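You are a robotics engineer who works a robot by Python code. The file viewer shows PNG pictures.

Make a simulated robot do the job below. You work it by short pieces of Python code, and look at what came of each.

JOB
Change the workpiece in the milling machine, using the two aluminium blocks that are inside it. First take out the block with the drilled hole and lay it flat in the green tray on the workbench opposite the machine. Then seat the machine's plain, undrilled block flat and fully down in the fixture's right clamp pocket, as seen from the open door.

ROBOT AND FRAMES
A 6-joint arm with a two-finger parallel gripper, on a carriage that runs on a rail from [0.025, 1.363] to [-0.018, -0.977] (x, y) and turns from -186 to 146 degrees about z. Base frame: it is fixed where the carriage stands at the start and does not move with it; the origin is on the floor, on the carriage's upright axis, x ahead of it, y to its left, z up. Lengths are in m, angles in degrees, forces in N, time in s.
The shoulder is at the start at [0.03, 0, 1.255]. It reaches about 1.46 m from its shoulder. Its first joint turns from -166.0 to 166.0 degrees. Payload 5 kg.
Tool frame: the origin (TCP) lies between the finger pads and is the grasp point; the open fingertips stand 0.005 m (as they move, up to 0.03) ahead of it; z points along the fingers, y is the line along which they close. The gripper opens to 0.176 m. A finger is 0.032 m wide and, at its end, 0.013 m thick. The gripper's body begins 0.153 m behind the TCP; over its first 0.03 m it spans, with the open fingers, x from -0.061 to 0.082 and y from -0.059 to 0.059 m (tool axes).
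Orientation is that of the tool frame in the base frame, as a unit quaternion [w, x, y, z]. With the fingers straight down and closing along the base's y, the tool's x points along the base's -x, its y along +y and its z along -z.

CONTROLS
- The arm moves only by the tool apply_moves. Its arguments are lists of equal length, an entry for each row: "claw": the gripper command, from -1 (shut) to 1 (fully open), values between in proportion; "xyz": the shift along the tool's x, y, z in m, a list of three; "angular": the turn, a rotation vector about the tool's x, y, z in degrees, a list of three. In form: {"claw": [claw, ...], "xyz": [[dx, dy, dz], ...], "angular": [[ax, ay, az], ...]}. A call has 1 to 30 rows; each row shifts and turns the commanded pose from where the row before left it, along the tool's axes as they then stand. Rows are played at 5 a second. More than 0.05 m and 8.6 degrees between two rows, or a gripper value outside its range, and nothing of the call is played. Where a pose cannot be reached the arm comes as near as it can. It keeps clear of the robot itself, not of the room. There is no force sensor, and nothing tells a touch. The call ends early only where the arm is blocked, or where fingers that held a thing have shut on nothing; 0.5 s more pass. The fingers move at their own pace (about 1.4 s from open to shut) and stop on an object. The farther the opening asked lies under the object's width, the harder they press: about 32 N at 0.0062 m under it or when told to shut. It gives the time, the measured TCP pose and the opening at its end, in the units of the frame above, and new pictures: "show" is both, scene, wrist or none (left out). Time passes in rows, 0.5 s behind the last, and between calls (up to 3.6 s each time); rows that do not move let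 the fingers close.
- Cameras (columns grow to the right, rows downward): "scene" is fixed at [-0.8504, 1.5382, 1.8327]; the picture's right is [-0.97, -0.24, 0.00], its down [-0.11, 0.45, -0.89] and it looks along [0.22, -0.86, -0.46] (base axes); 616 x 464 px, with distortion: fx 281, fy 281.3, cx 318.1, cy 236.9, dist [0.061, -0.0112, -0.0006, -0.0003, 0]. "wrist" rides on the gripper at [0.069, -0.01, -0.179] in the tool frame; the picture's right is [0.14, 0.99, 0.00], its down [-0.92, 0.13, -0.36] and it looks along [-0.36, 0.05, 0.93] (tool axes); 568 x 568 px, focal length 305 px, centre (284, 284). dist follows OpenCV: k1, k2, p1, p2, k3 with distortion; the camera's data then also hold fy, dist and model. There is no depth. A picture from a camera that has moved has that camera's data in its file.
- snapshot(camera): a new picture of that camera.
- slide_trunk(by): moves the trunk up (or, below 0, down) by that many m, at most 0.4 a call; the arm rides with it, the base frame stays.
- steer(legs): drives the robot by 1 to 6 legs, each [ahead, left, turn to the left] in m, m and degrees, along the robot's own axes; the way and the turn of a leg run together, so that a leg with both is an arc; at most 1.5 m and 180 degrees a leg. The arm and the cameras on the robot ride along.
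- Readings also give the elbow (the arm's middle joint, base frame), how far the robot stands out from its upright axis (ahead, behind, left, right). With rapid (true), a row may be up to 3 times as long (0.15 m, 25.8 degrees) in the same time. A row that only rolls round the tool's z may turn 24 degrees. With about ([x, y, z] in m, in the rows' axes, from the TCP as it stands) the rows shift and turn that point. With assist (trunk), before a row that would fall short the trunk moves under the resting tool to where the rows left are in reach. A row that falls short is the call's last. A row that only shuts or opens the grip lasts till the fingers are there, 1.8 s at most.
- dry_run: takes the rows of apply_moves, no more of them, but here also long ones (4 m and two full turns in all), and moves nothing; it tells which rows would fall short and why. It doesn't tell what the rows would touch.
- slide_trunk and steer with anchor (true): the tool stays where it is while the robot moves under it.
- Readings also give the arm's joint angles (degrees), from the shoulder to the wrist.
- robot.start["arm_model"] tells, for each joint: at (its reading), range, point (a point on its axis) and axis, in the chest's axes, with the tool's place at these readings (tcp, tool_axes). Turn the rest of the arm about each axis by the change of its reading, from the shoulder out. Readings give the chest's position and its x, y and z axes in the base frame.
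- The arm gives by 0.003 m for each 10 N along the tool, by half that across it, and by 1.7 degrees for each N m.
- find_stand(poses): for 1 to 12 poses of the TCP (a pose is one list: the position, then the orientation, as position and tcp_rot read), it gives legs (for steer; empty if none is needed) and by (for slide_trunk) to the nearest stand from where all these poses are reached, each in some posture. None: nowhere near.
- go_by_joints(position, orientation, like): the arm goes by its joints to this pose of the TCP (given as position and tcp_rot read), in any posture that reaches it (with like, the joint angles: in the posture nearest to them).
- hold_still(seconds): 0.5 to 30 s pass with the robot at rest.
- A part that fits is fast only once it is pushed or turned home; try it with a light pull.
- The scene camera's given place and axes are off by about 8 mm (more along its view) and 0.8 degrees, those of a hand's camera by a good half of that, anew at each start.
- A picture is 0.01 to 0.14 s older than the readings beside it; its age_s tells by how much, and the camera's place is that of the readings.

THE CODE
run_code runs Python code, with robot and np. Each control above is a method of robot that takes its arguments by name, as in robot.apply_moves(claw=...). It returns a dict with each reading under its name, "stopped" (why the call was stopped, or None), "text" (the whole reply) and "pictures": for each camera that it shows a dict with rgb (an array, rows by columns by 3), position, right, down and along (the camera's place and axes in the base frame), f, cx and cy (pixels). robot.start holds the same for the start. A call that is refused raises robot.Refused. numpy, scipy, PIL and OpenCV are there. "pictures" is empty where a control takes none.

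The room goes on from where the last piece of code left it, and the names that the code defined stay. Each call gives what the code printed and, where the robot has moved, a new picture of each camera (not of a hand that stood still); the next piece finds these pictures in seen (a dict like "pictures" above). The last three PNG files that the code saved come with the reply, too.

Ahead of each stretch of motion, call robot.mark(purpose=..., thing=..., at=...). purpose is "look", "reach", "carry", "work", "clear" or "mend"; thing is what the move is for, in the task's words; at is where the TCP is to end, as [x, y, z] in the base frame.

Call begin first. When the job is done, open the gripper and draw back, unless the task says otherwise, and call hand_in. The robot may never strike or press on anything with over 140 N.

Request:
begin()

```text
The code runs in /workdir/runs/start0.
clock: 0.0
position: [0.484, -0.4412, 1.2845]
tcp_rot: [0.0, -0.001, 1.0, 0.0]
opening: 0.1762
joint angles: [44.2, 16.7, 0.0, 110.2, 0.0, 53.1, -44.2]
elbow: [0.1953, -0.1578, 1.8645]
trunk travel left (down, up): [-0.222, 0.128]
robot x, y, heading: [-0.0018, -0.0019, -0.2]
stands out: [0.555, 0.247, 1.595, 1.209]
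chest position: [0.0004, 0.0, 1.2541]
chest axes: [[1.0, 0.0, 0.0], [0.0, 1.0, 0.0], [0.0, 0.0, 1.0]]
at 0 s; pictures: scene, wrist
```

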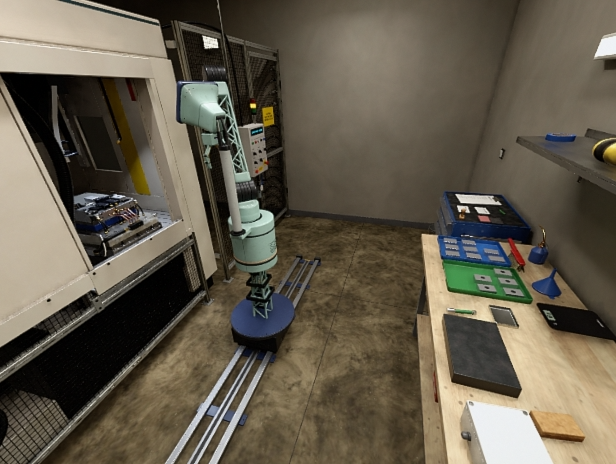

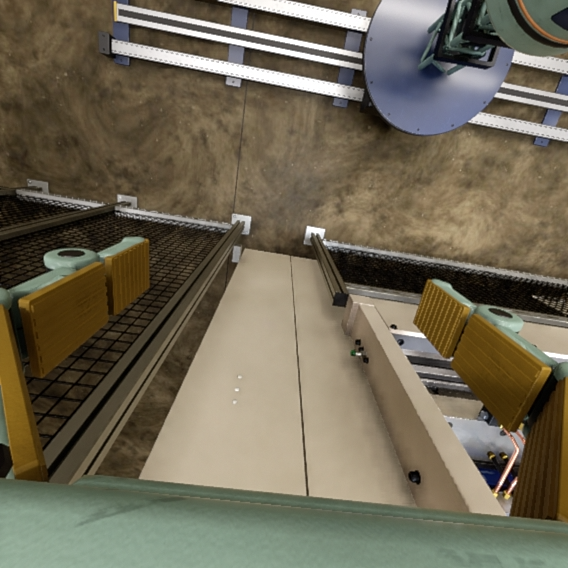

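```python
from PIL import Image
import cv2, json
s=robot.start
for k,v in s.items():
    if k!='pictures': print(k, v)
for k,p in s['pictures'].items():
    print(k,{a:b for a,b in p.items() if a!='rgb'})
im=Image.fromarray(s['pictures']['scene']['rgb'])
im.crop((0,60,240,300)).resize((1200,1200),Image.BICUBIC).save('a.png')
im.crop((400,180,616,360)).resize((1296,1080),Image.BICUBIC).save('b.png')
```

```text
stopped None
text clock: 0.0
position: [0.484, -0.4412, 1.2845]
tcp_rot: [0.0, -0.001, 1.0, 0.0]
opening: 0.1762
joint angles: [44.2, 16.7, 0.0, 110.2, 0.0, 53.1, -44.2]
elbow: [0.1953, -0.1578, 1.8645]
trunk travel left (down, up): [-0.222, 0.128]
robot x, y, heading: [-0.0018, -0.0019, -0.2]
stands out: [0.555, 0.247, 1.595, 1.209]
chest position: [0.0004, 0.0, 1.2541]
chest axes: [[1.0, 0.0, 0.0], [0.0, 1.0, 0.0], [0.0, 0.0, 1.0]]
clock 0.0
position [0.484, -0.4412, 1.2845]
tcp_rot [0.0, -0.001, 1.0, 0.0]
opening 0.1762
joint angles [44.2, 16.7, 0.0, 110.2, 0.0, 53.1, -44.2]
elbow [0.1953, -0.1578, 1.8645]
trunk travel left (down, up) [-0.222, 0.128]
robot x, y, heading [-0.0018, -0.0019, -0.2]
stands out [0.555, 0.247, 1.595, 1.209]
chest position [0.0004, 0.0, 1.2541]
chest axes [[1.0, 0.0, 0.0], [0.0, 1.0, 0.0], [0.0, 0.0, 1.0]]
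arm_model {'at': [44.17, 16.68, 0.0, 110.2, 0.0, 53.11, -44.17], 'range': [[-164.0, 164.0], [-84.0, 118.0], [0.0, 0.0], [2.0, 147.0], [-164.0, 164.0], [-115.0, 115.0], [-172.0, 172.0]], 'point': [[0.03, 0.0, -0.178], [0.03, 0.0, 0.0], [0.0701, -0.039, 0.1867], [0.1947, -0.16, 0.6093], [0.3004, -0.2627, 0.555], [0.484, -0.441, 0.363], [0.484, -0.441, 0.293]], 'axis': [[0.0, 0.0, -1.0], [0.6968, 0.7173, 0.0], [0.0, 0.0, 0.0], [0.6968, 0.7173, 0.0], [0.5737, -0.5573, -0.6002], [0.6968, 0.7173, 0.0], [0.0, 0.0, -1.0]], 'slides': [False, False, False, False, False, False, False], 'tcp': [0.4839, -0.441, 0.03], 'tool_axes': [[-1.0, -0.0001, 0.0], [-0.0001, 1.0, 0.0], [0.0, 0.0, -1.0]]}
scene {'position': array([-0.8504,  1.5382,  1.8327]), 'right': array([-0.9697, -0.2444,  0.    ]), 'down': array([-0.1128,  0.4478, -0.887 ]), 'along': array([ 0.2168, -0.8601, -0.4618]), 'f': 281.0, 'cx': 318.1, 'cy': 236.9, 'fy': 281.3, 'dist': array([ 0.061 , -0.0112, -0.0006, -0.0003,  0.    ]), 'model': 'radial', 'age_s': 0.109}
wrist {'position': array([ 0.4158, -0.451 ,  1.4656]), 'right': array([-1.381e-01,  9.904e-01,  4.000e-04]), 'down': array([0.9233, 0.1285, 0.3621]), 'along': array([ 0.3585,  0.0505, -0.9321]), 'f': 305.0, 'cx': 284.0, 'cy': 284.0, 'age_s': 0.085}
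at 0 s; pictures: a.png, b.png
```

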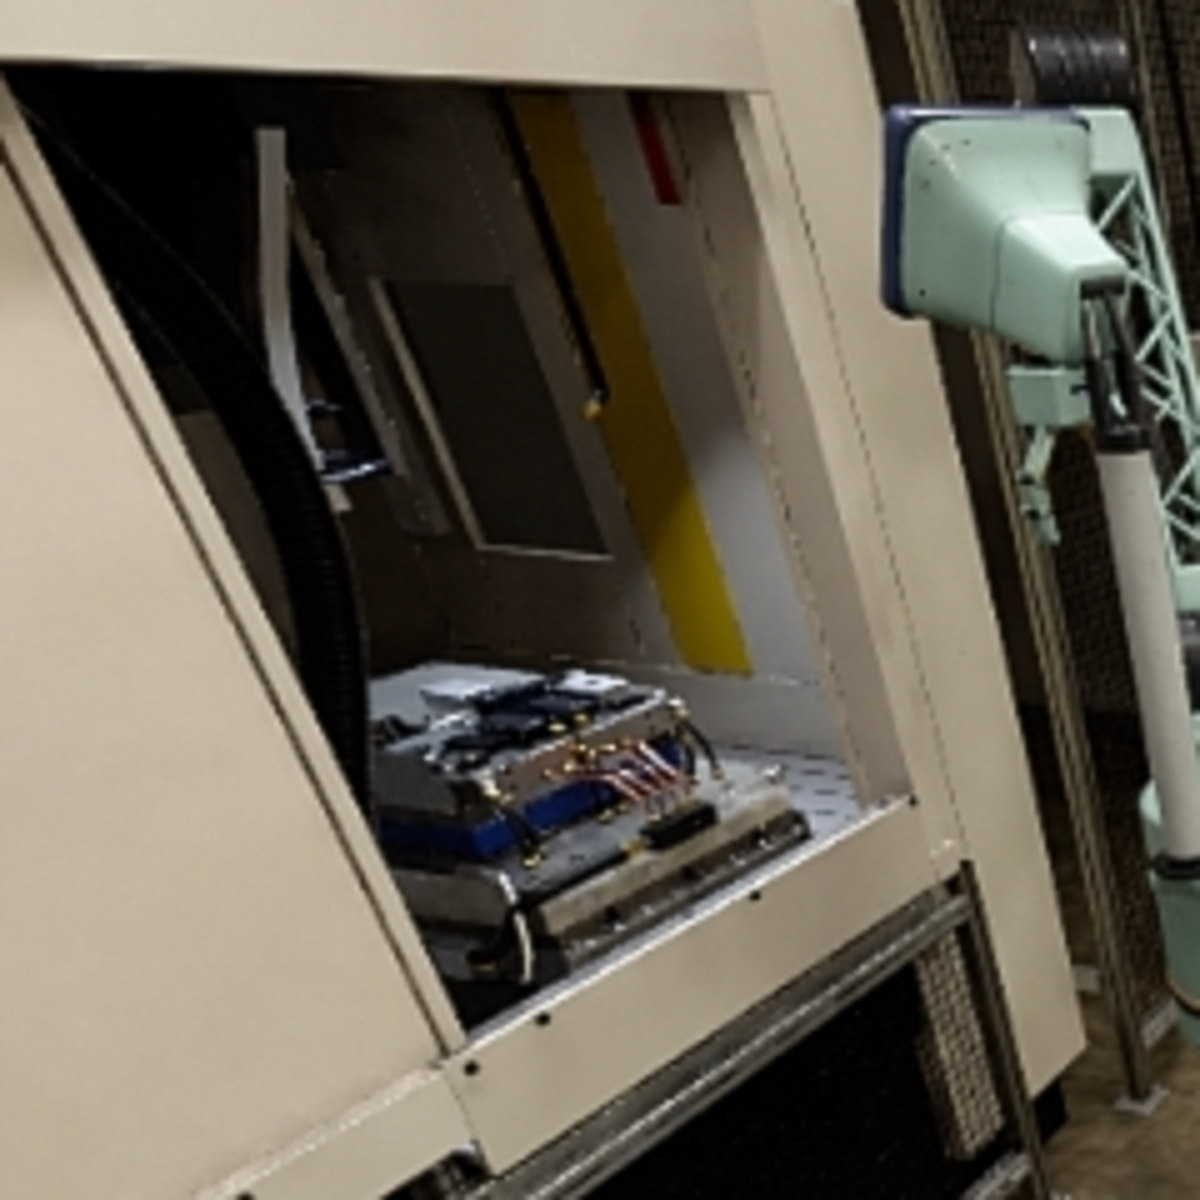

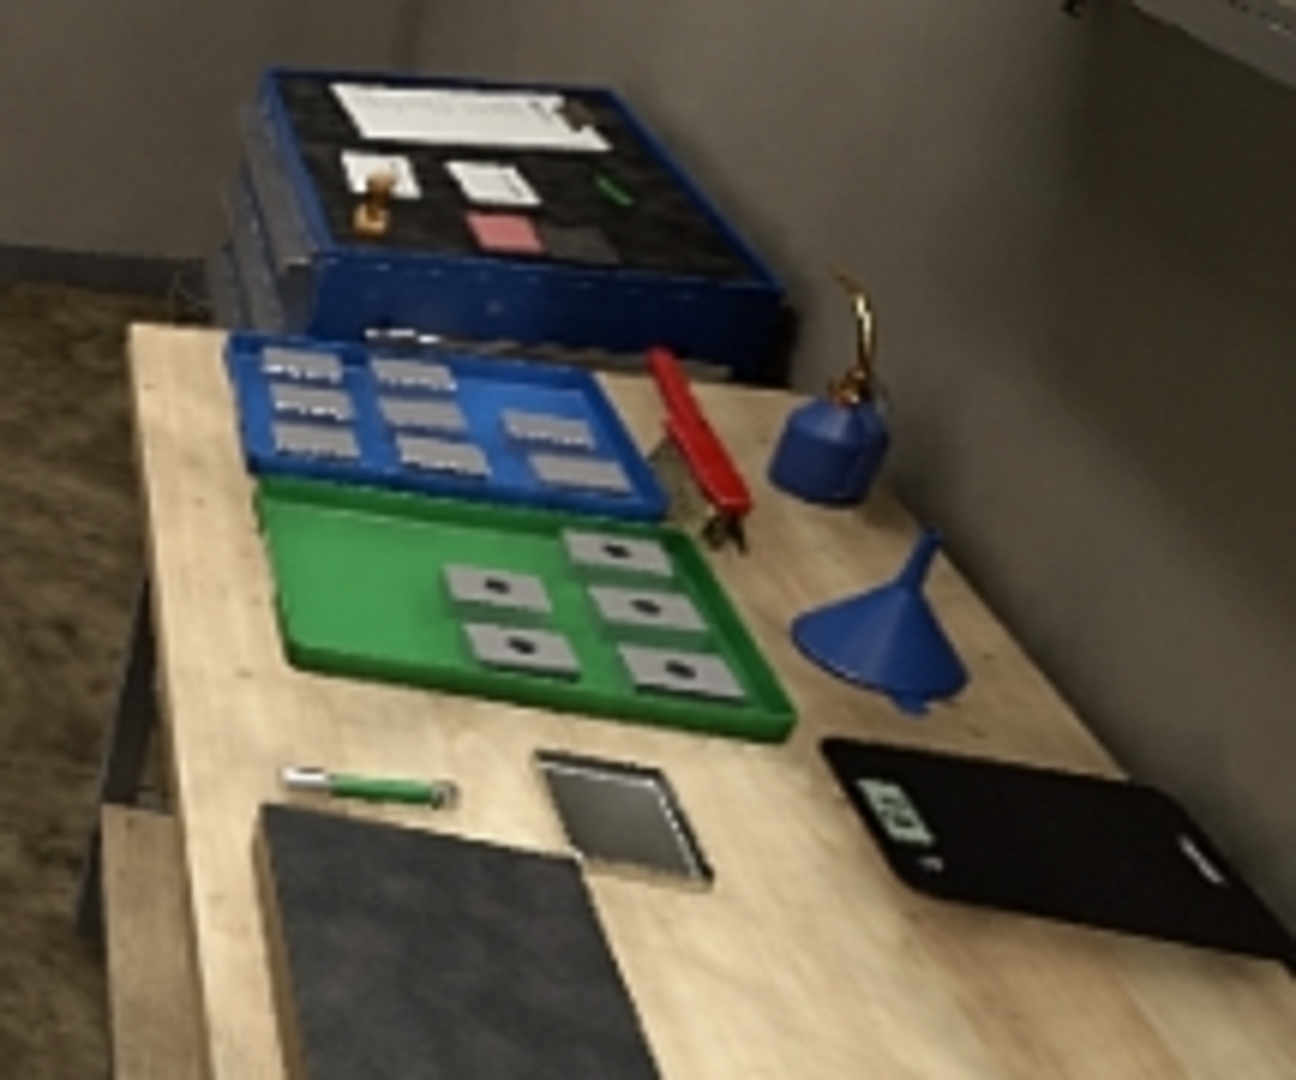

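```python
from scipy.spatial.transform import Rotation as R
def Kd(p):
    K=np.array([[p['f'],0,p['cx']],[0,p.get('fy',p['f']),p['cy']],[0,0,1.]])
    return K,np.array(p.get('dist',np.zeros(5)),float)
def ray(p,uv):
    K,d=Kd(p)
    n=cv2.undistortPoints(np.array([[uv]],float),K,d)[0,0]
    v=n[0]*np.array(p['right'])+n[1]*np.array(p['down'])+np.array(p['along'])
    return np.array(p['position']),v/np.linalg.norm(v)
def hit(p,uv,val,ax=2):
    o,v=ray(p,uv); return o+v*(val-o[ax])/v[ax]
def proj(p,X):
    X=np.atleast_2d(np.array(X,float))-p['position']
    C=np.stack([X@p['right'],X@p['down'],X@p['along']],1)
    K,d=Kd(p)
    return cv2.projectPoints(C,np.zeros(3),np.zeros(3),K,d)[0][:,0]
def tri(obs):
    A=np.zeros((3,3));b=np.zeros(3);rs=[]
    for p,uv in obs:
        o,v=ray(p,uv);M=np.eye(3)-np.outer(v,v);A+=M;b+=M@o;rs.append((o,M))
    X=np.linalg.solve(A,b)
    return X,[round(float(np.linalg.norm(M@(X-o))),4) for o,M in rs]
def crop(p,box,k,name,gamma=1.0):
    a=p['rgb'] if isinstance(p,dict) else p
    a=(255*(np.clip(a,0,255)/255.)**gamma).astype(np.uint8)
    Image.fromarray(a).crop(box).resize(((box[2]-box[0])*k,(box[3]-box[1])*k),Image.BICUBIC).save(name)
def avg(cam,n=6):
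    ps=[robot.snapshot(camera=cam)['pictures'][cam] for _ in range(n)]
    p=dict(ps[-1]);p['rgb']=np.mean([q['rgb'].astype(float) for q in ps],0).round().astype(np.uint8);return p
np.set_printoptions(precision=4,suppress=True)
S0=s['pictures']['scene'];W0=s['pictures']['wrist']
crop(W0,(284,200,568,540),4,'a.png')
crop(S0,(60,170,220,320),8,'b.png',0.7)
print('floor posts',hit(W0,(315,236),0),hit(W0,(241,224),0),hit(S0,(228,280),0),hit(S0,(208,301),0))
```

```text
floor posts [ 0.7109 -0.257   0.    ] [ 0.7026 -0.6181  0.    ] [ 0.7104 -0.6551  0.    ] [ 0.7197 -0.3025  0.    ]
at 0 s; pictures: a.png, b.png
```

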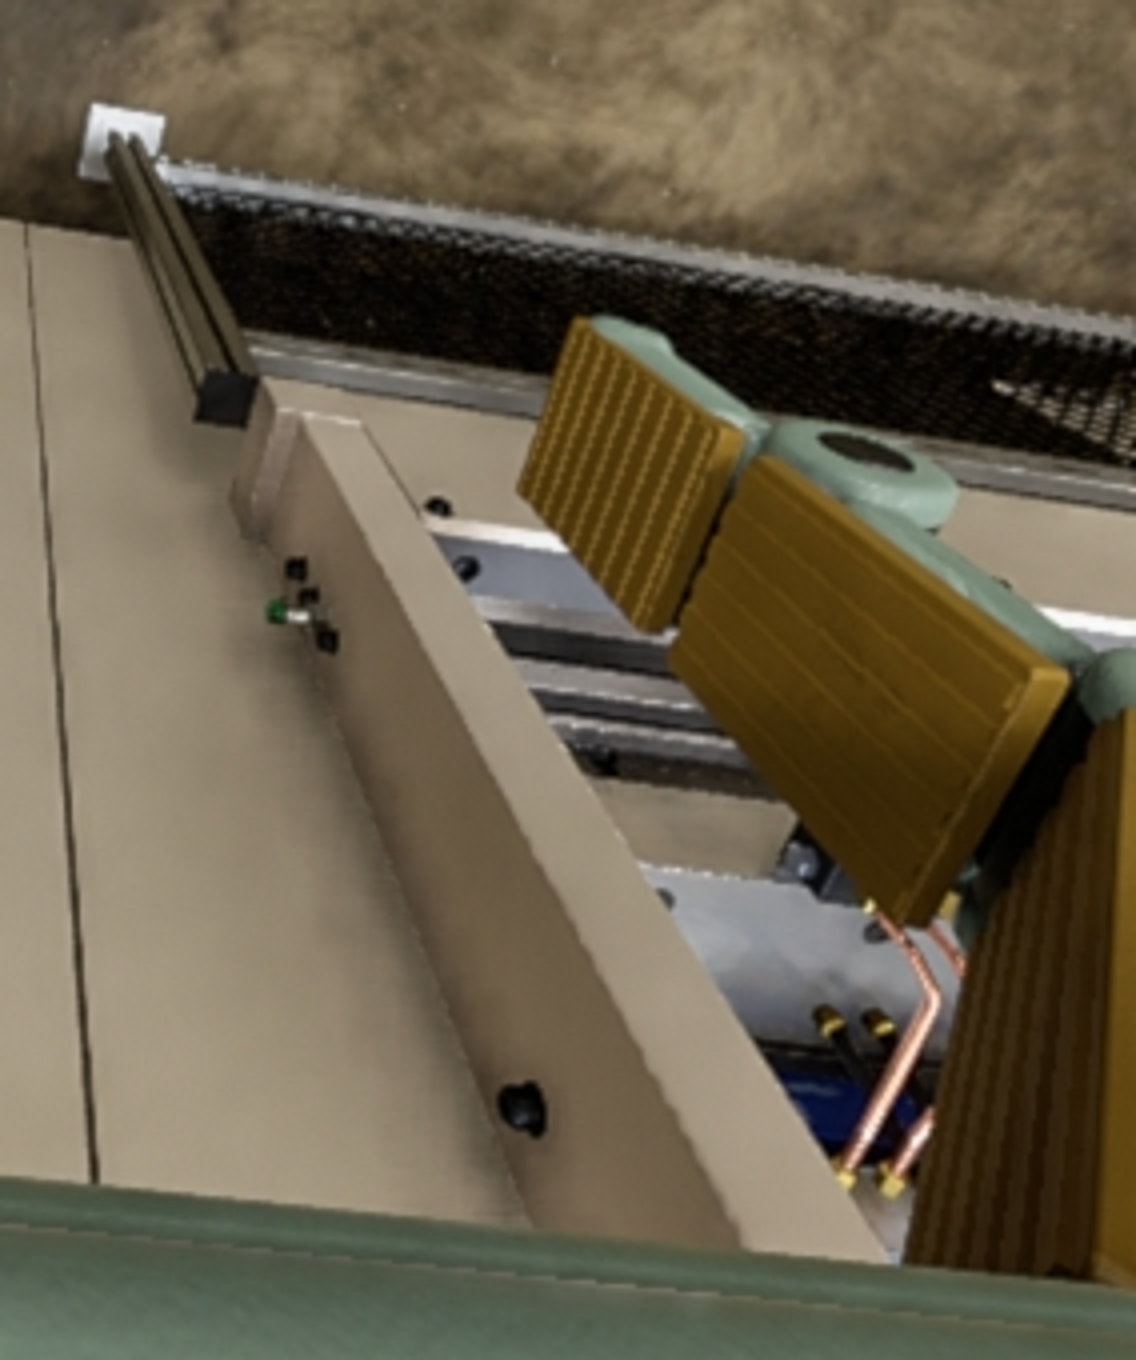

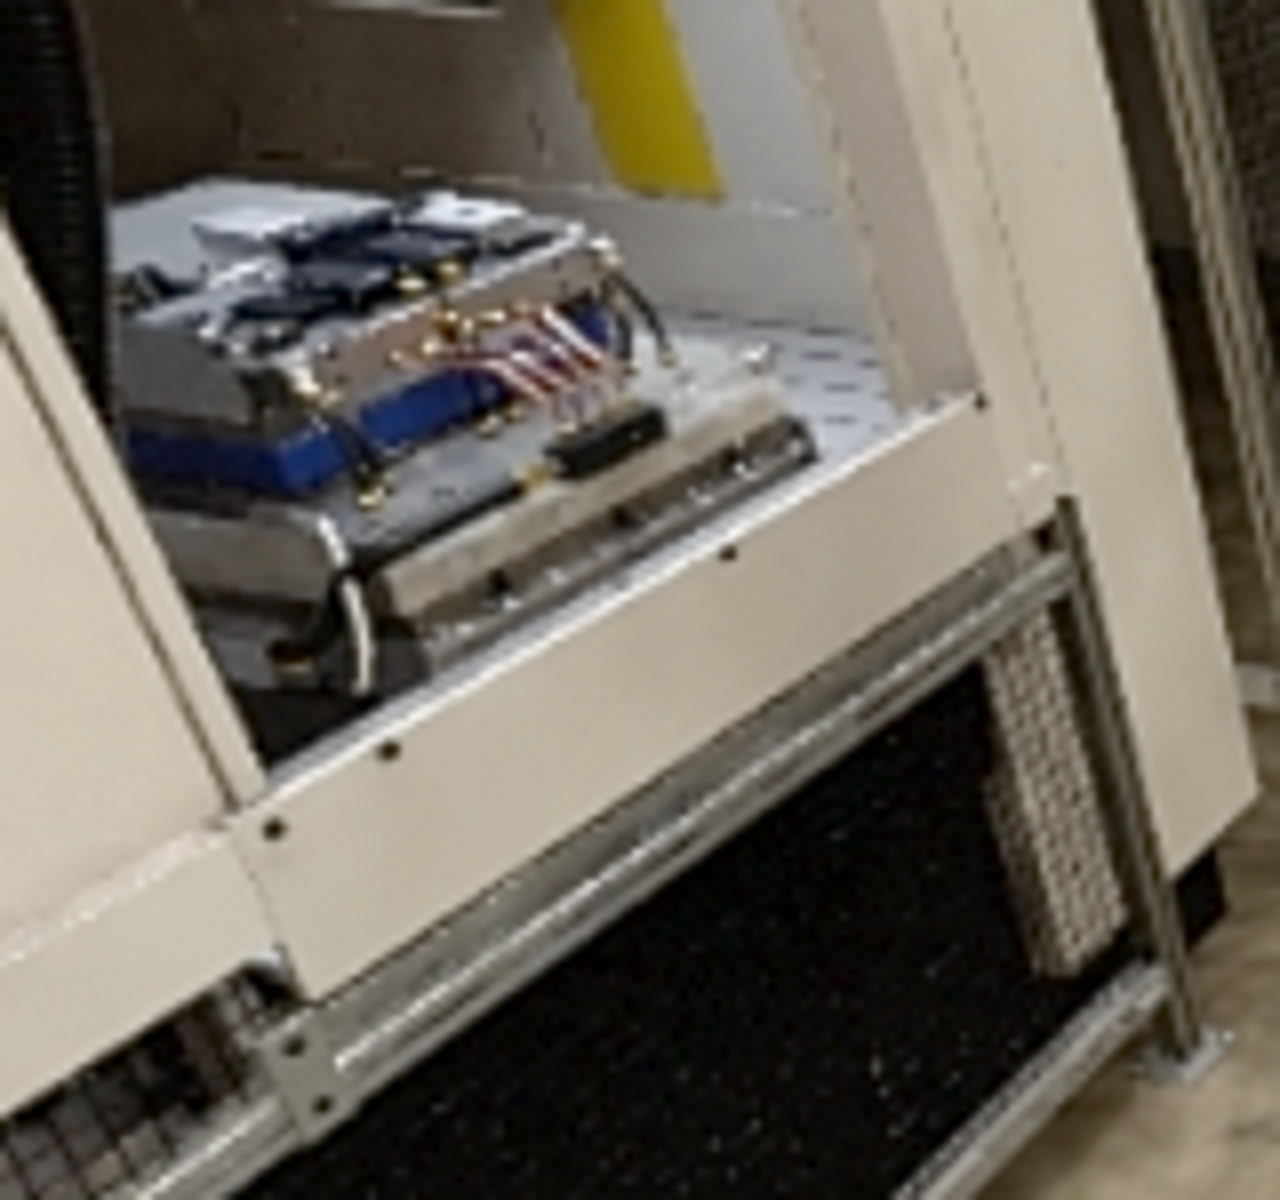

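```python
sc=lambda x,y:(60+x/8-.5,170+y/8-.5); wc=lambda x,y:(284+x/4-.5,200+y/4-.5)
print('bolt',tri([(S0,sc(981,402)),(W0,wc(438,506))]))
print('bolt2',tri([(S0,sc(729,552)),(W0,wc(1002,585))]))
print('post top',tri([(S0,sc(1065,497)),(W0,wc(228,397))]))
print('post foot',tri([(S0,sc(1178,1052)),(W0,wc(122,145))]))
print('brass',tri([(S0,sc(668,357)),(W0,wc(828,1020))]))
for x in (0.70,0.73):
  print(x,[hit(S0,uv,x,0) for uv in [(154,79),(146,78),(0,72),(182,219),(93,267),(88,272),(0,76)]])
for z in (0.95,1.0,1.05,1.1):
  print(z,[hit(S0,sc(*uv),z) for uv in [(465,210),(260,222),(585,232),(265,368),(225,180)]])
for z in (0.8,0.85,0.9,.95):
  print(z,[hit(S0,(400+u/6,180+v/6),z) for u,v in [(258,480),(690,528),(795,715),(292,645),(130,325)]])
```

```text
bolt (array([ 0.6875, -0.1882,  0.9169]), [0.0003, 0.0003])
bolt2 (array([0.6965, 0.1252, 0.9093]), [0.0006, 0.0006])
post top (array([ 0.696 , -0.2723,  0.7733]), [0.0058, 0.0058])
post foot (array([ 0.7033, -0.2665,  0.033 ]), [0.0005, 0.0005])
brass (array([ 0.8502, -0.0033,  1.0363]), [0.0178, 0.0178])
0.7 [array([ 0.7   , -0.2745,  1.869 ]), array([ 0.7   , -0.2092,  1.8721]), array([0.7   , 0.5352, 1.8628]), array([ 0.7   , -0.2026,  0.9159]), array([0.7   , 0.5265, 0.9348]), array([0.7   , 0.5594, 0.9234]), array([0.7   , 0.5414, 1.8491])]
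0.73 [array([ 0.73  , -0.3096,  1.8697]), array([ 0.73  , -0.243 ,  1.8728]), array([0.73  , 0.5158, 1.8634]), array([ 0.73  , -0.2363,  0.8982]), array([0.73  , 0.507 , 0.9175]), array([0.73  , 0.5405, 0.9058]), array([0.73  , 0.5221, 1.8494])]
0.95 [array([ 1.529 , -0.4437,  0.95  ]), array([ 1.701 , -0.3524,  0.95  ]), array([ 1.3475, -0.4185,  0.95  ]), array([ 1.3246, -0.026 ,  0.95  ]), array([ 1.8674, -0.4566,  0.95  ])]
1.0 [array([ 1.3943, -0.3314,  1.    ]), array([ 1.5564, -0.2453,  1.    ]), array([ 1.223 , -0.3076,  1.    ]), array([1.2014, 0.0626, 1.    ]), array([ 1.7134, -0.3436,  1.    ])]
1.05 [array([ 1.2595, -0.2192,  1.05  ]), array([ 1.4119, -0.1382,  1.05  ]), array([ 1.0985, -0.1968,  1.05  ]), array([1.0782, 0.1512, 1.05  ]), array([ 1.5595, -0.2306,  1.05  ])]
1.1 [array([ 1.1247, -0.1069,  1.1   ]), array([ 1.2674, -0.0311,  1.1   ]), array([ 0.974, -0.086,  1.1  ]), array([0.955 , 0.2398, 1.1   ]), array([ 1.4055, -0.1177,  1.1   ])]
0.8 [array([-1.2732, -0.2627,  0.8   ]), array([-1.6981, -0.2743,  0.8   ]), array([-1.6811,  0.043 ,  0.8   ]), array([-1.2636,  0.0498,  0.8   ]), array([-1.1621, -0.6346,  0.8   ])]
0.85 [array([-1.2527, -0.1755,  0.85  ]), array([-1.6571, -0.1865,  0.85  ]), array([-1.6409,  0.1153,  0.85  ]), array([-1.2436,  0.1219,  0.85  ]), array([-1.147 , -0.5294,  0.85  ])]
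0.9 [array([-1.2323, -0.0883,  0.9   ]), array([-1.616 , -0.0987,  0.9   ]), array([-1.6007,  0.1877,  0.9   ]), array([-1.2236,  0.1939,  0.9   ]), array([-1.1319, -0.4242,  0.9   ])]
0.95 [array([-1.2118, -0.0011,  0.95  ]), array([-1.575, -0.011,  0.95 ]), array([-1.5605,  0.2601,  0.95  ]), array([-1.2036,  0.266 ,  0.95  ]), array([-1.1168, -0.319 ,  0.95  ])]
at 0 s; pictures: none, as the robot has not moved
```

```python
am=s['arm_model']
def fk(q,chest=None,axes=None):
    P=np.array(am['point'],float);A=np.array(am['axis'],float);t=np.array(am['tcp']);T=np.array(am['tool_axes']).T
    for i in range(7):
        if i==2: continue
        r=R.from_rotvec(A[i]/np.linalg.norm(A[i])*np.radians(q[i]-am['at'][i]))
        c=P[i].copy()
        P[i+1:]=r.apply(P[i+1:]-c)+c if i<6 else P[i+1:]
        if i<6: A[i+1:]=r.apply(A[i+1:])
        t=r.apply(t-c)+c;T=r.as_matrix()@T
    if chest is not None:
        M=np.array(axes).T if axes is not None else np.eye(3)
        P=P@M.T+chest;t=M@t+chest;T=M@T
    return P,t,T
P,t,T=fk(s['joint angles'],np.array(s['chest position']))
SA=avg('scene',8)
k=6;box=(150,40,320,260)
im=np.array(Image.fromarray(SA['rgb']).crop(box).resize(((box[2]-box[0])*k,(box[3]-box[1])*k),Image.BICUBIC))
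for i,uv in enumerate(proj(SA,np.vstack([P,t]))):
    c=tuple(int(x) for x in (uv+.5-box[:2])*k);cv2.circle(im,c,6,(255,0,0),-1);cv2.putText(im,str(i),c,0,1,(255,255,0),2)
Image.fromarray(im).save('a.png')
crop(SA,(65,180,155,245),14,'b.png',0.8)
```

```text
at 0 s; pictures: a.png, b.png
```

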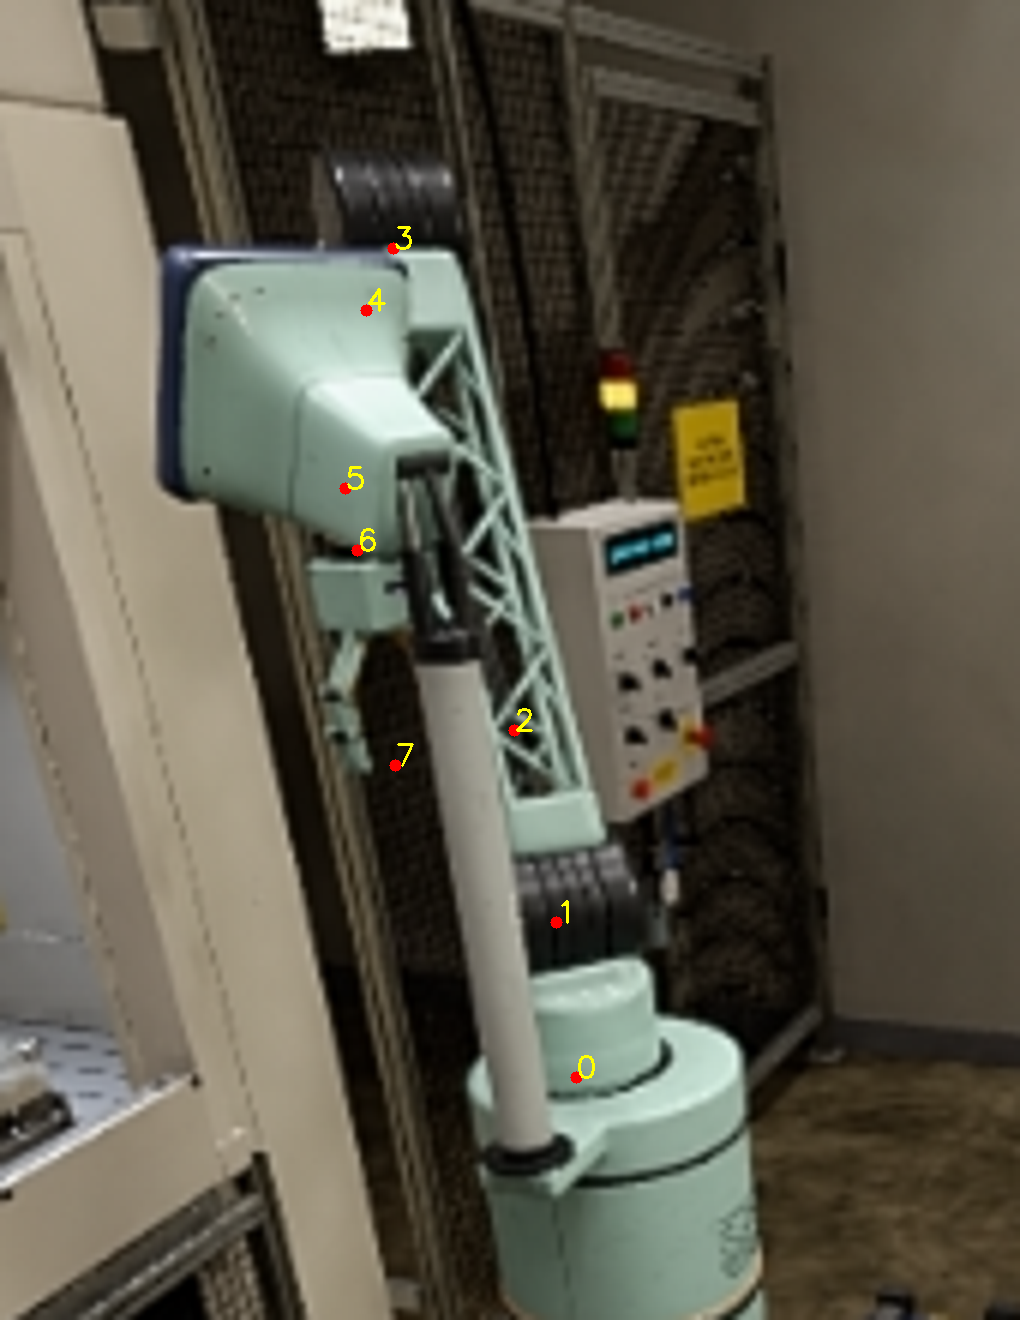

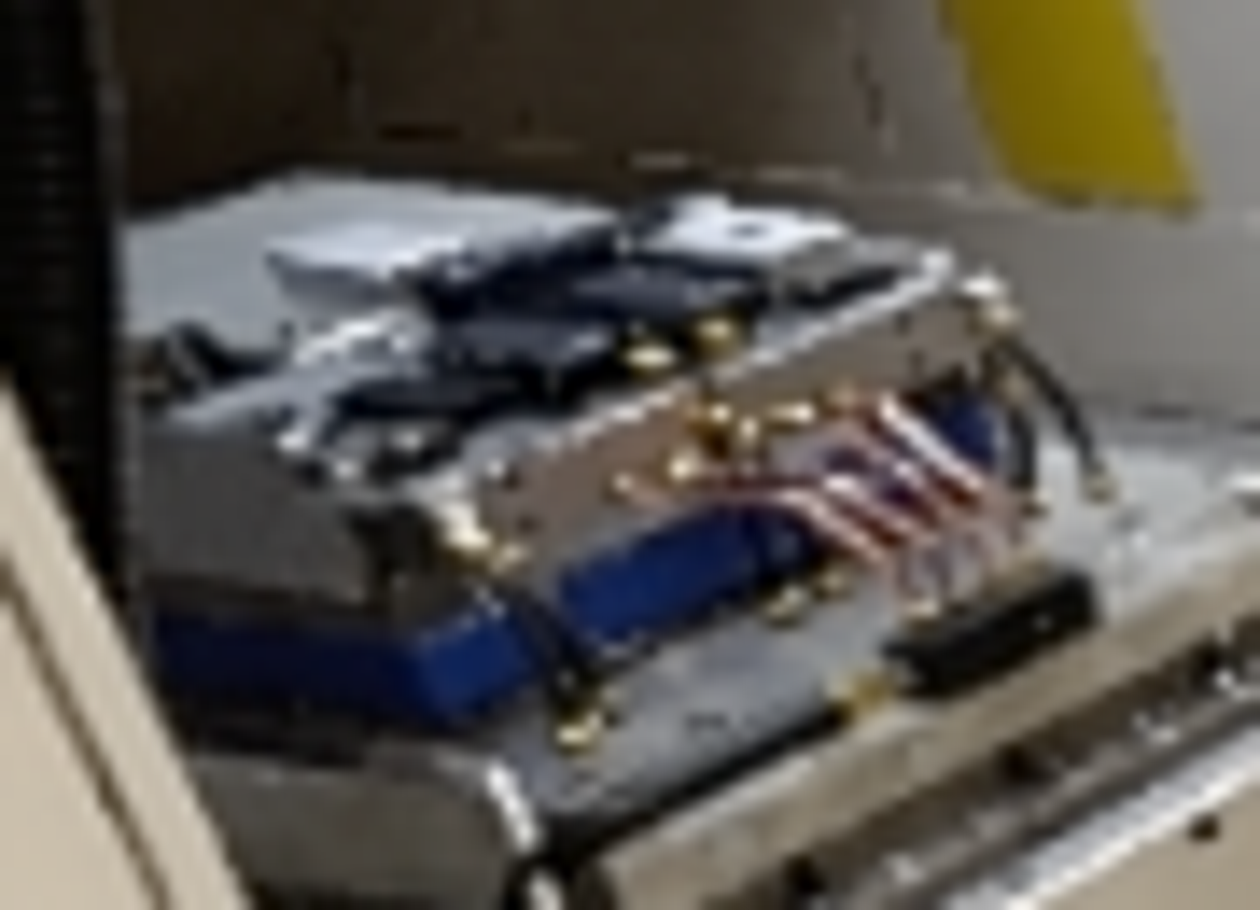

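```python
from scipy.interpolate import CubicSpline, PchipInterpolator
from scipy.spatial.transform import Slerp
def q2R(q): return R.from_quat([q[1],q[2],q[3],q[0]])
def R2q(r): x,y,z,w=r.as_quat(); return [float(w),float(x),float(y),float(z)]
DOWN=R.from_matrix(np.diag([-1.,1,-1]))
def ori(yaw=0,pitch=0): return R.from_euler('z',yaw,degrees=True)*R.from_euler('y',-pitch,degrees=True)*DOWN
def cl(o): return float(np.clip(o/0.176*2-1,-1,1))
st=dict(p=np.array(s['position']),r=q2R(s['tcp_rot']),c=1.0,last=s)
def plan(pts,rot=None,claw=None,v=0.04,w=7.0,rspan=(0,1),cspan=(0,1),nmin=3):
    P=np.vstack([st['p']]+[np.array(p,float) for p in pts])
    d=np.r_[0,np.cumsum(np.linalg.norm(np.diff(P,axis=0),axis=1)+1e-9)]
    f=PchipInterpolator(d/d[-1],P);uu=np.linspace(0,1,400);PP=f(uu)
    L=np.r_[0,np.cumsum(np.linalg.norm(np.diff(PP,axis=0),axis=1)+1e-12)]
    r0=st['r'];r1=r0 if rot is None else rot;c0=st['c'];c1=c0 if claw is None else claw
    rv=(r0.inv()*r1).as_rotvec()
    for n in range(nmin,200):
        t=(np.arange(n)+.5)/n;ramp=min(.5,2.5/n)
        sp=np.minimum(1,np.minimum(t,1-t)/ramp);u=np.r_[0,np.cumsum(sp)];u/=u[-1]
        Q=f(np.interp(u*L[-1],L,uu));ur=np.clip((u-rspan[0])/(rspan[1]-rspan[0]),0,1)
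        if np.linalg.norm(np.diff(Q,axis=0),axis=1).max()<=v and np.degrees(np.linalg.norm(rv))*np.diff(ur).max()<=w: break
    Rs=[r0*R.from_rotvec(rv*a) for a in ur];uc=np.clip((u-cspan[0])/(cspan[1]-cspan[0]),0,1)
    rows=dict(claw=[float(c0+(c1-c0)*a) for a in uc[1:]],
      xyz=[Rs[i].inv().apply(Q[i+1]-Q[i]).tolist() for i in range(n)],
      angular=[np.degrees((Rs[i].inv()*Rs[i+1]).as_rotvec()).tolist() for i in range(n)])
    return dict(rows=rows,p=Q[-1],r=r1,c=c1,Q=Q,n=n)
def rep(o):
    print({k:o.get(k) for k in ('stopped','clock','position','tcp_rot','opening','joint angles','elbow','robot x, y, heading','chest position')})
def play(pl,show='none'):
    n=pl['n']
    for a in range(0,n,30):
        o=robot.apply_moves(**{k:v[a:a+30] for k,v in pl['rows'].items()},show=show)
        st['last']=o
        if o['stopped']:
            print('STOPPED',o['text']);st.update(p=np.array(o['position']),r=q2R(o['tcp_rot']));return o
    st.update(p=pl['p'],r=pl['r'],c=pl['c']);rep(o)
    print(' err mm',(np.array(o['position'])-st['p'])*1000,'deg',np.degrees((q2R(o['tcp_rot'])*st['r'].inv()).as_rotvec()))
    return o
for x in (1.0,1.1,1.2,1.3,1.4,1.5): print(x,'spindle tip',hit(S0,(68,162),x,0),'nozzle',hit(S0,(77,153),x,0),'gun',hit(S0,(118,142),x,0))
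for x in (.8,.9,1.0): print('hose',hit(S0,(72,190),x,0),hit(S0,(50,135),x,0))
pl=plan([[0.52,-0.12,1.37],[0.68,0.03,1.41]],ori(0,33),rspan=(.2,1))
print(pl['n'],pl['Q']);print(robot.dry_run(**pl['rows'])['text'])
```

```text
1.0 spindle tip [1.     0.2184 1.4266] nozzle [1.     0.1493 1.4655] gun [ 1.     -0.1427  1.487 ]
1.1 spindle tip [1.1    0.1471 1.4047] nozzle [1.1    0.0743 1.4457] gun [ 1.1    -0.2335  1.4683]
1.2 spindle tip [1.2    0.0758 1.3827] nozzle [ 1.2    -0.0008  1.4259] gun [ 1.2    -0.3244  1.4497]
1.3 spindle tip [1.3    0.0045 1.3608] nozzle [ 1.3    -0.0758  1.406 ] gun [ 1.3    -0.4152  1.431 ]
1.4 spindle tip [ 1.4    -0.0669  1.3388] nozzle [ 1.4    -0.1509  1.3862] gun [ 1.4    -0.506   1.4123]
1.5 spindle tip [ 1.5    -0.1382  1.3169] nozzle [ 1.5    -0.2259  1.3663] gun [ 1.5    -0.5969  1.3936]
hose [0.8    0.3991 1.3307] [0.8    0.3889 1.6066]
hose [0.9    0.33   1.3002] [0.9    0.3193 1.5929]
hose [1.     0.261  1.2698] [1.     0.2497 1.5792]
17 [[ 0.484  -0.4412  1.2845]
 [ 0.484  -0.4337  1.2865]
 [ 0.4843 -0.4114  1.2924]
 [ 0.4854 -0.3741  1.3023]
 [ 0.4873 -0.3369  1.3123]
 [ 0.4903 -0.2997  1.3221]
 [ 0.4942 -0.2626  1.332 ]
 [ 0.4991 -0.2257  1.3419]
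 [ 0.5052 -0.1889  1.3517]
 [ 0.5125 -0.1523  1.3614]
 [ 0.5211 -0.1159  1.3711]
 [ 0.5378 -0.0825  1.38  ]
 [ 0.5623 -0.0538  1.3876]
 [ 0.5908 -0.0287  1.3943]
 [ 0.6216 -0.0063  1.4003]
 [ 0.6537  0.0144  1.4058]
 [ 0.6734  0.0261  1.409 ]
 [ 0.68    0.03    1.41  ]]
every row is in reach
at 0 s; pictures: scene, wrist
```

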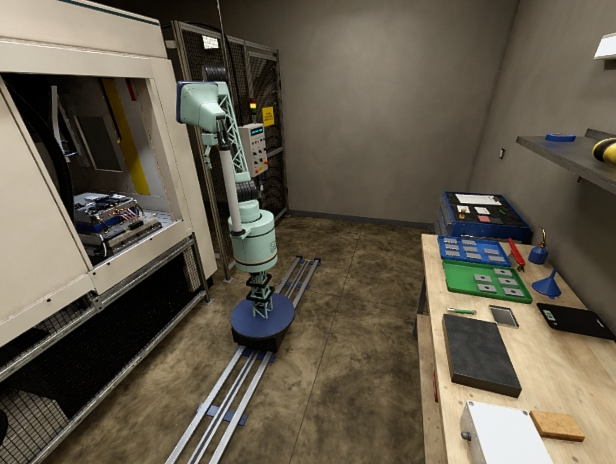

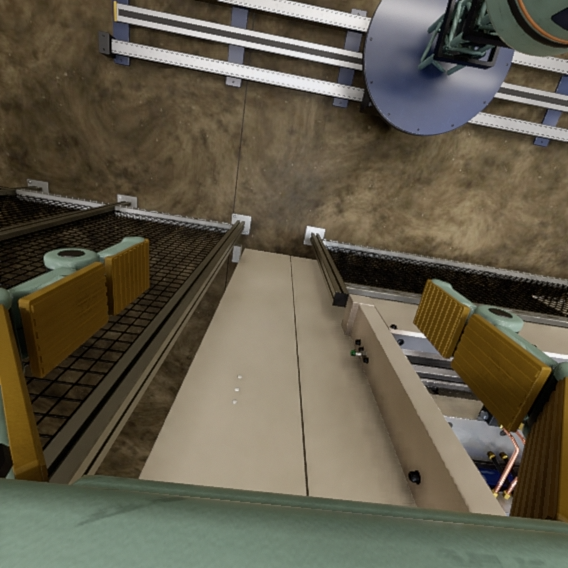

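```python
pl=plan([[0.52,-0.14,1.36],[0.72,-0.01,1.39]],ori(0,30),rspan=(.2,1))
robot.mark(purpose='reach',thing='block with the drilled hole',at=pl['p'].tolist())
o=play(pl)
W1=avg('wrist',4);crop(W1,(0,0,568,568),2,'a.png',0.8)
```

```text
{'stopped': None, 'clock': 3.9, 'position': [0.721, -0.009, 1.3897], 'tcp_rot': [0.255, 0.001, 0.967, -0.002], 'opening': 0.1762, 'joint angles': [0.9, 5.5, 0.0, 117.4, 0.4, 27.5, -1.0], 'elbow': [0.1375, -0.0014, 1.8952], 'robot x, y, heading': [-0.0018, -0.0019, -0.2], 'chest position': [0.0005, 0.0001, 1.2541]}
 err mm [ 1.   1.  -0.3] deg [-0.1917  0.4546 -0.17  ]
at 4 s; pictures: scene, wrist, a.png
```

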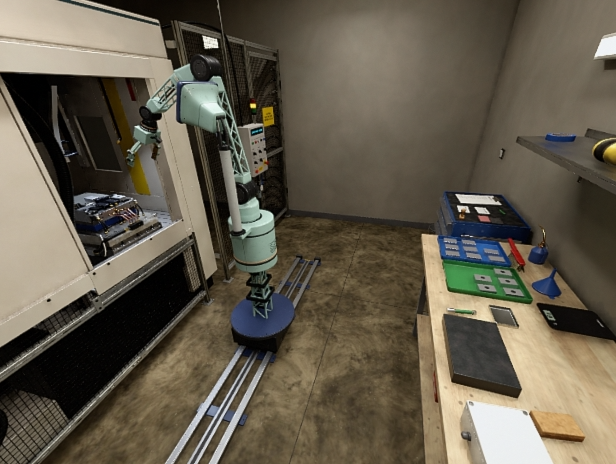

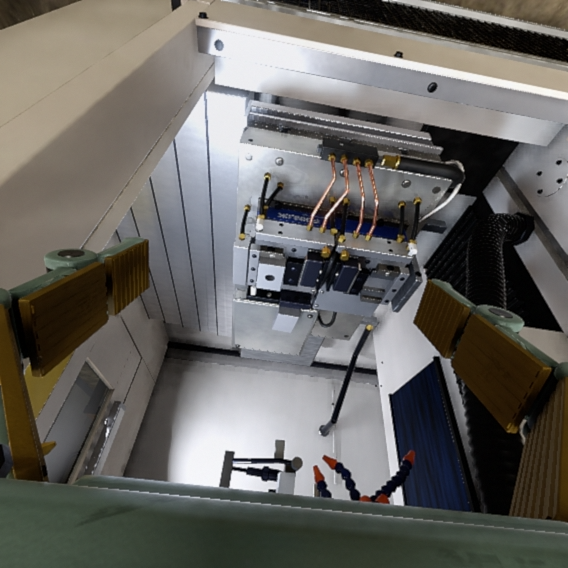

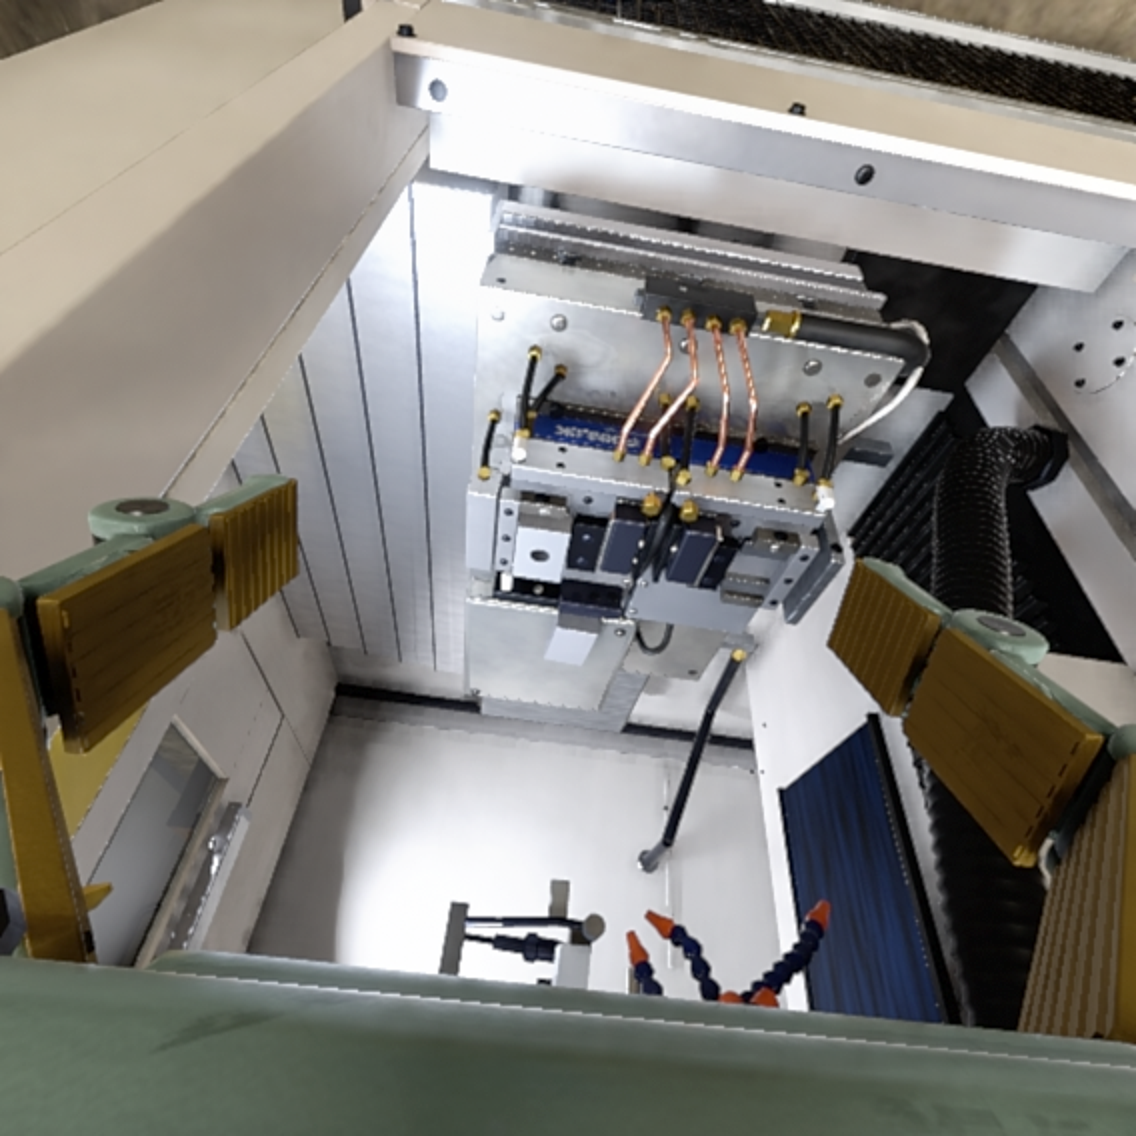

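```python
crop(W1,(230,220,350,350),10,'a.png')
crop(W1,(200,420,430,520),5,'b.png')
S1=avg('scene',6);crop(S1,(20,70,130,180),10,'c.png',0.55)
s14=lambda x,y:(65+x/14-.5,180+y/14-.5);w2=lambda x,y:(x/2-.5,y/2-.5)
print('hole',tri([(SA,s14(750,231)),(W1,w2(540,555))]))
print('plain',tri([(SA,s14(365,250)),(W1,w2(571,646))]))
print('bolt',tri([(S0,sc(981,402)),(W0,wc(438,506)),(W1,w2(405,31))]))
print('bolt2',tri([(S0,sc(729,552)),(W1,w2(797,108))]))
print('brassL',tri([(SA,s14(578,735)),(W1,w2(835,401))]))
print('brassR',tri([(SA,s14(1100,482)),(W1,w2(535,352))]),tri([(W0,wc(828,1020)),(W1,w2(535,352))]))
print('tip',tri([(S0,(68,161)),(W1,w2(560,884))]),tri([(S0,(68,161)),(W1,w2(594,925))]),tri([(S0,(77,153)),(W1,w2(462,915))]))
```

```text
hole (array([ 1.0174, -0.0209,  1.1362]), [0.0009, 0.0009])
plain (array([1.1955, 0.0296, 1.1239]), [0.0034, 0.0034])
bolt (array([ 0.6883, -0.1818,  0.9145]), [0.0061, 0.005, 0.0091])
bolt2 (array([0.6938, 0.1327, 0.9142]), [0.0036, 0.0036])
brassL (array([0.8989, 0.2437, 0.992 ]), [0.0004, 0.0004])
brassR (array([ 0.8872, -0.0501,  1.001 ]), [0.0005, 0.0005]) (array([ 0.8253, -0.0422,  1.0909]), [0.0061, 0.0061])
tip (array([1.2448, 0.0406, 1.374 ]), [0.0048, 0.0048]) (array([1.203 , 0.0717, 1.3984]), [0.0103, 0.0103]) (array([ 1.2691, -0.0529,  1.4066]), [0.0054, 0.0054])
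at 4 s; pictures: a.png, b.png, c.png
```

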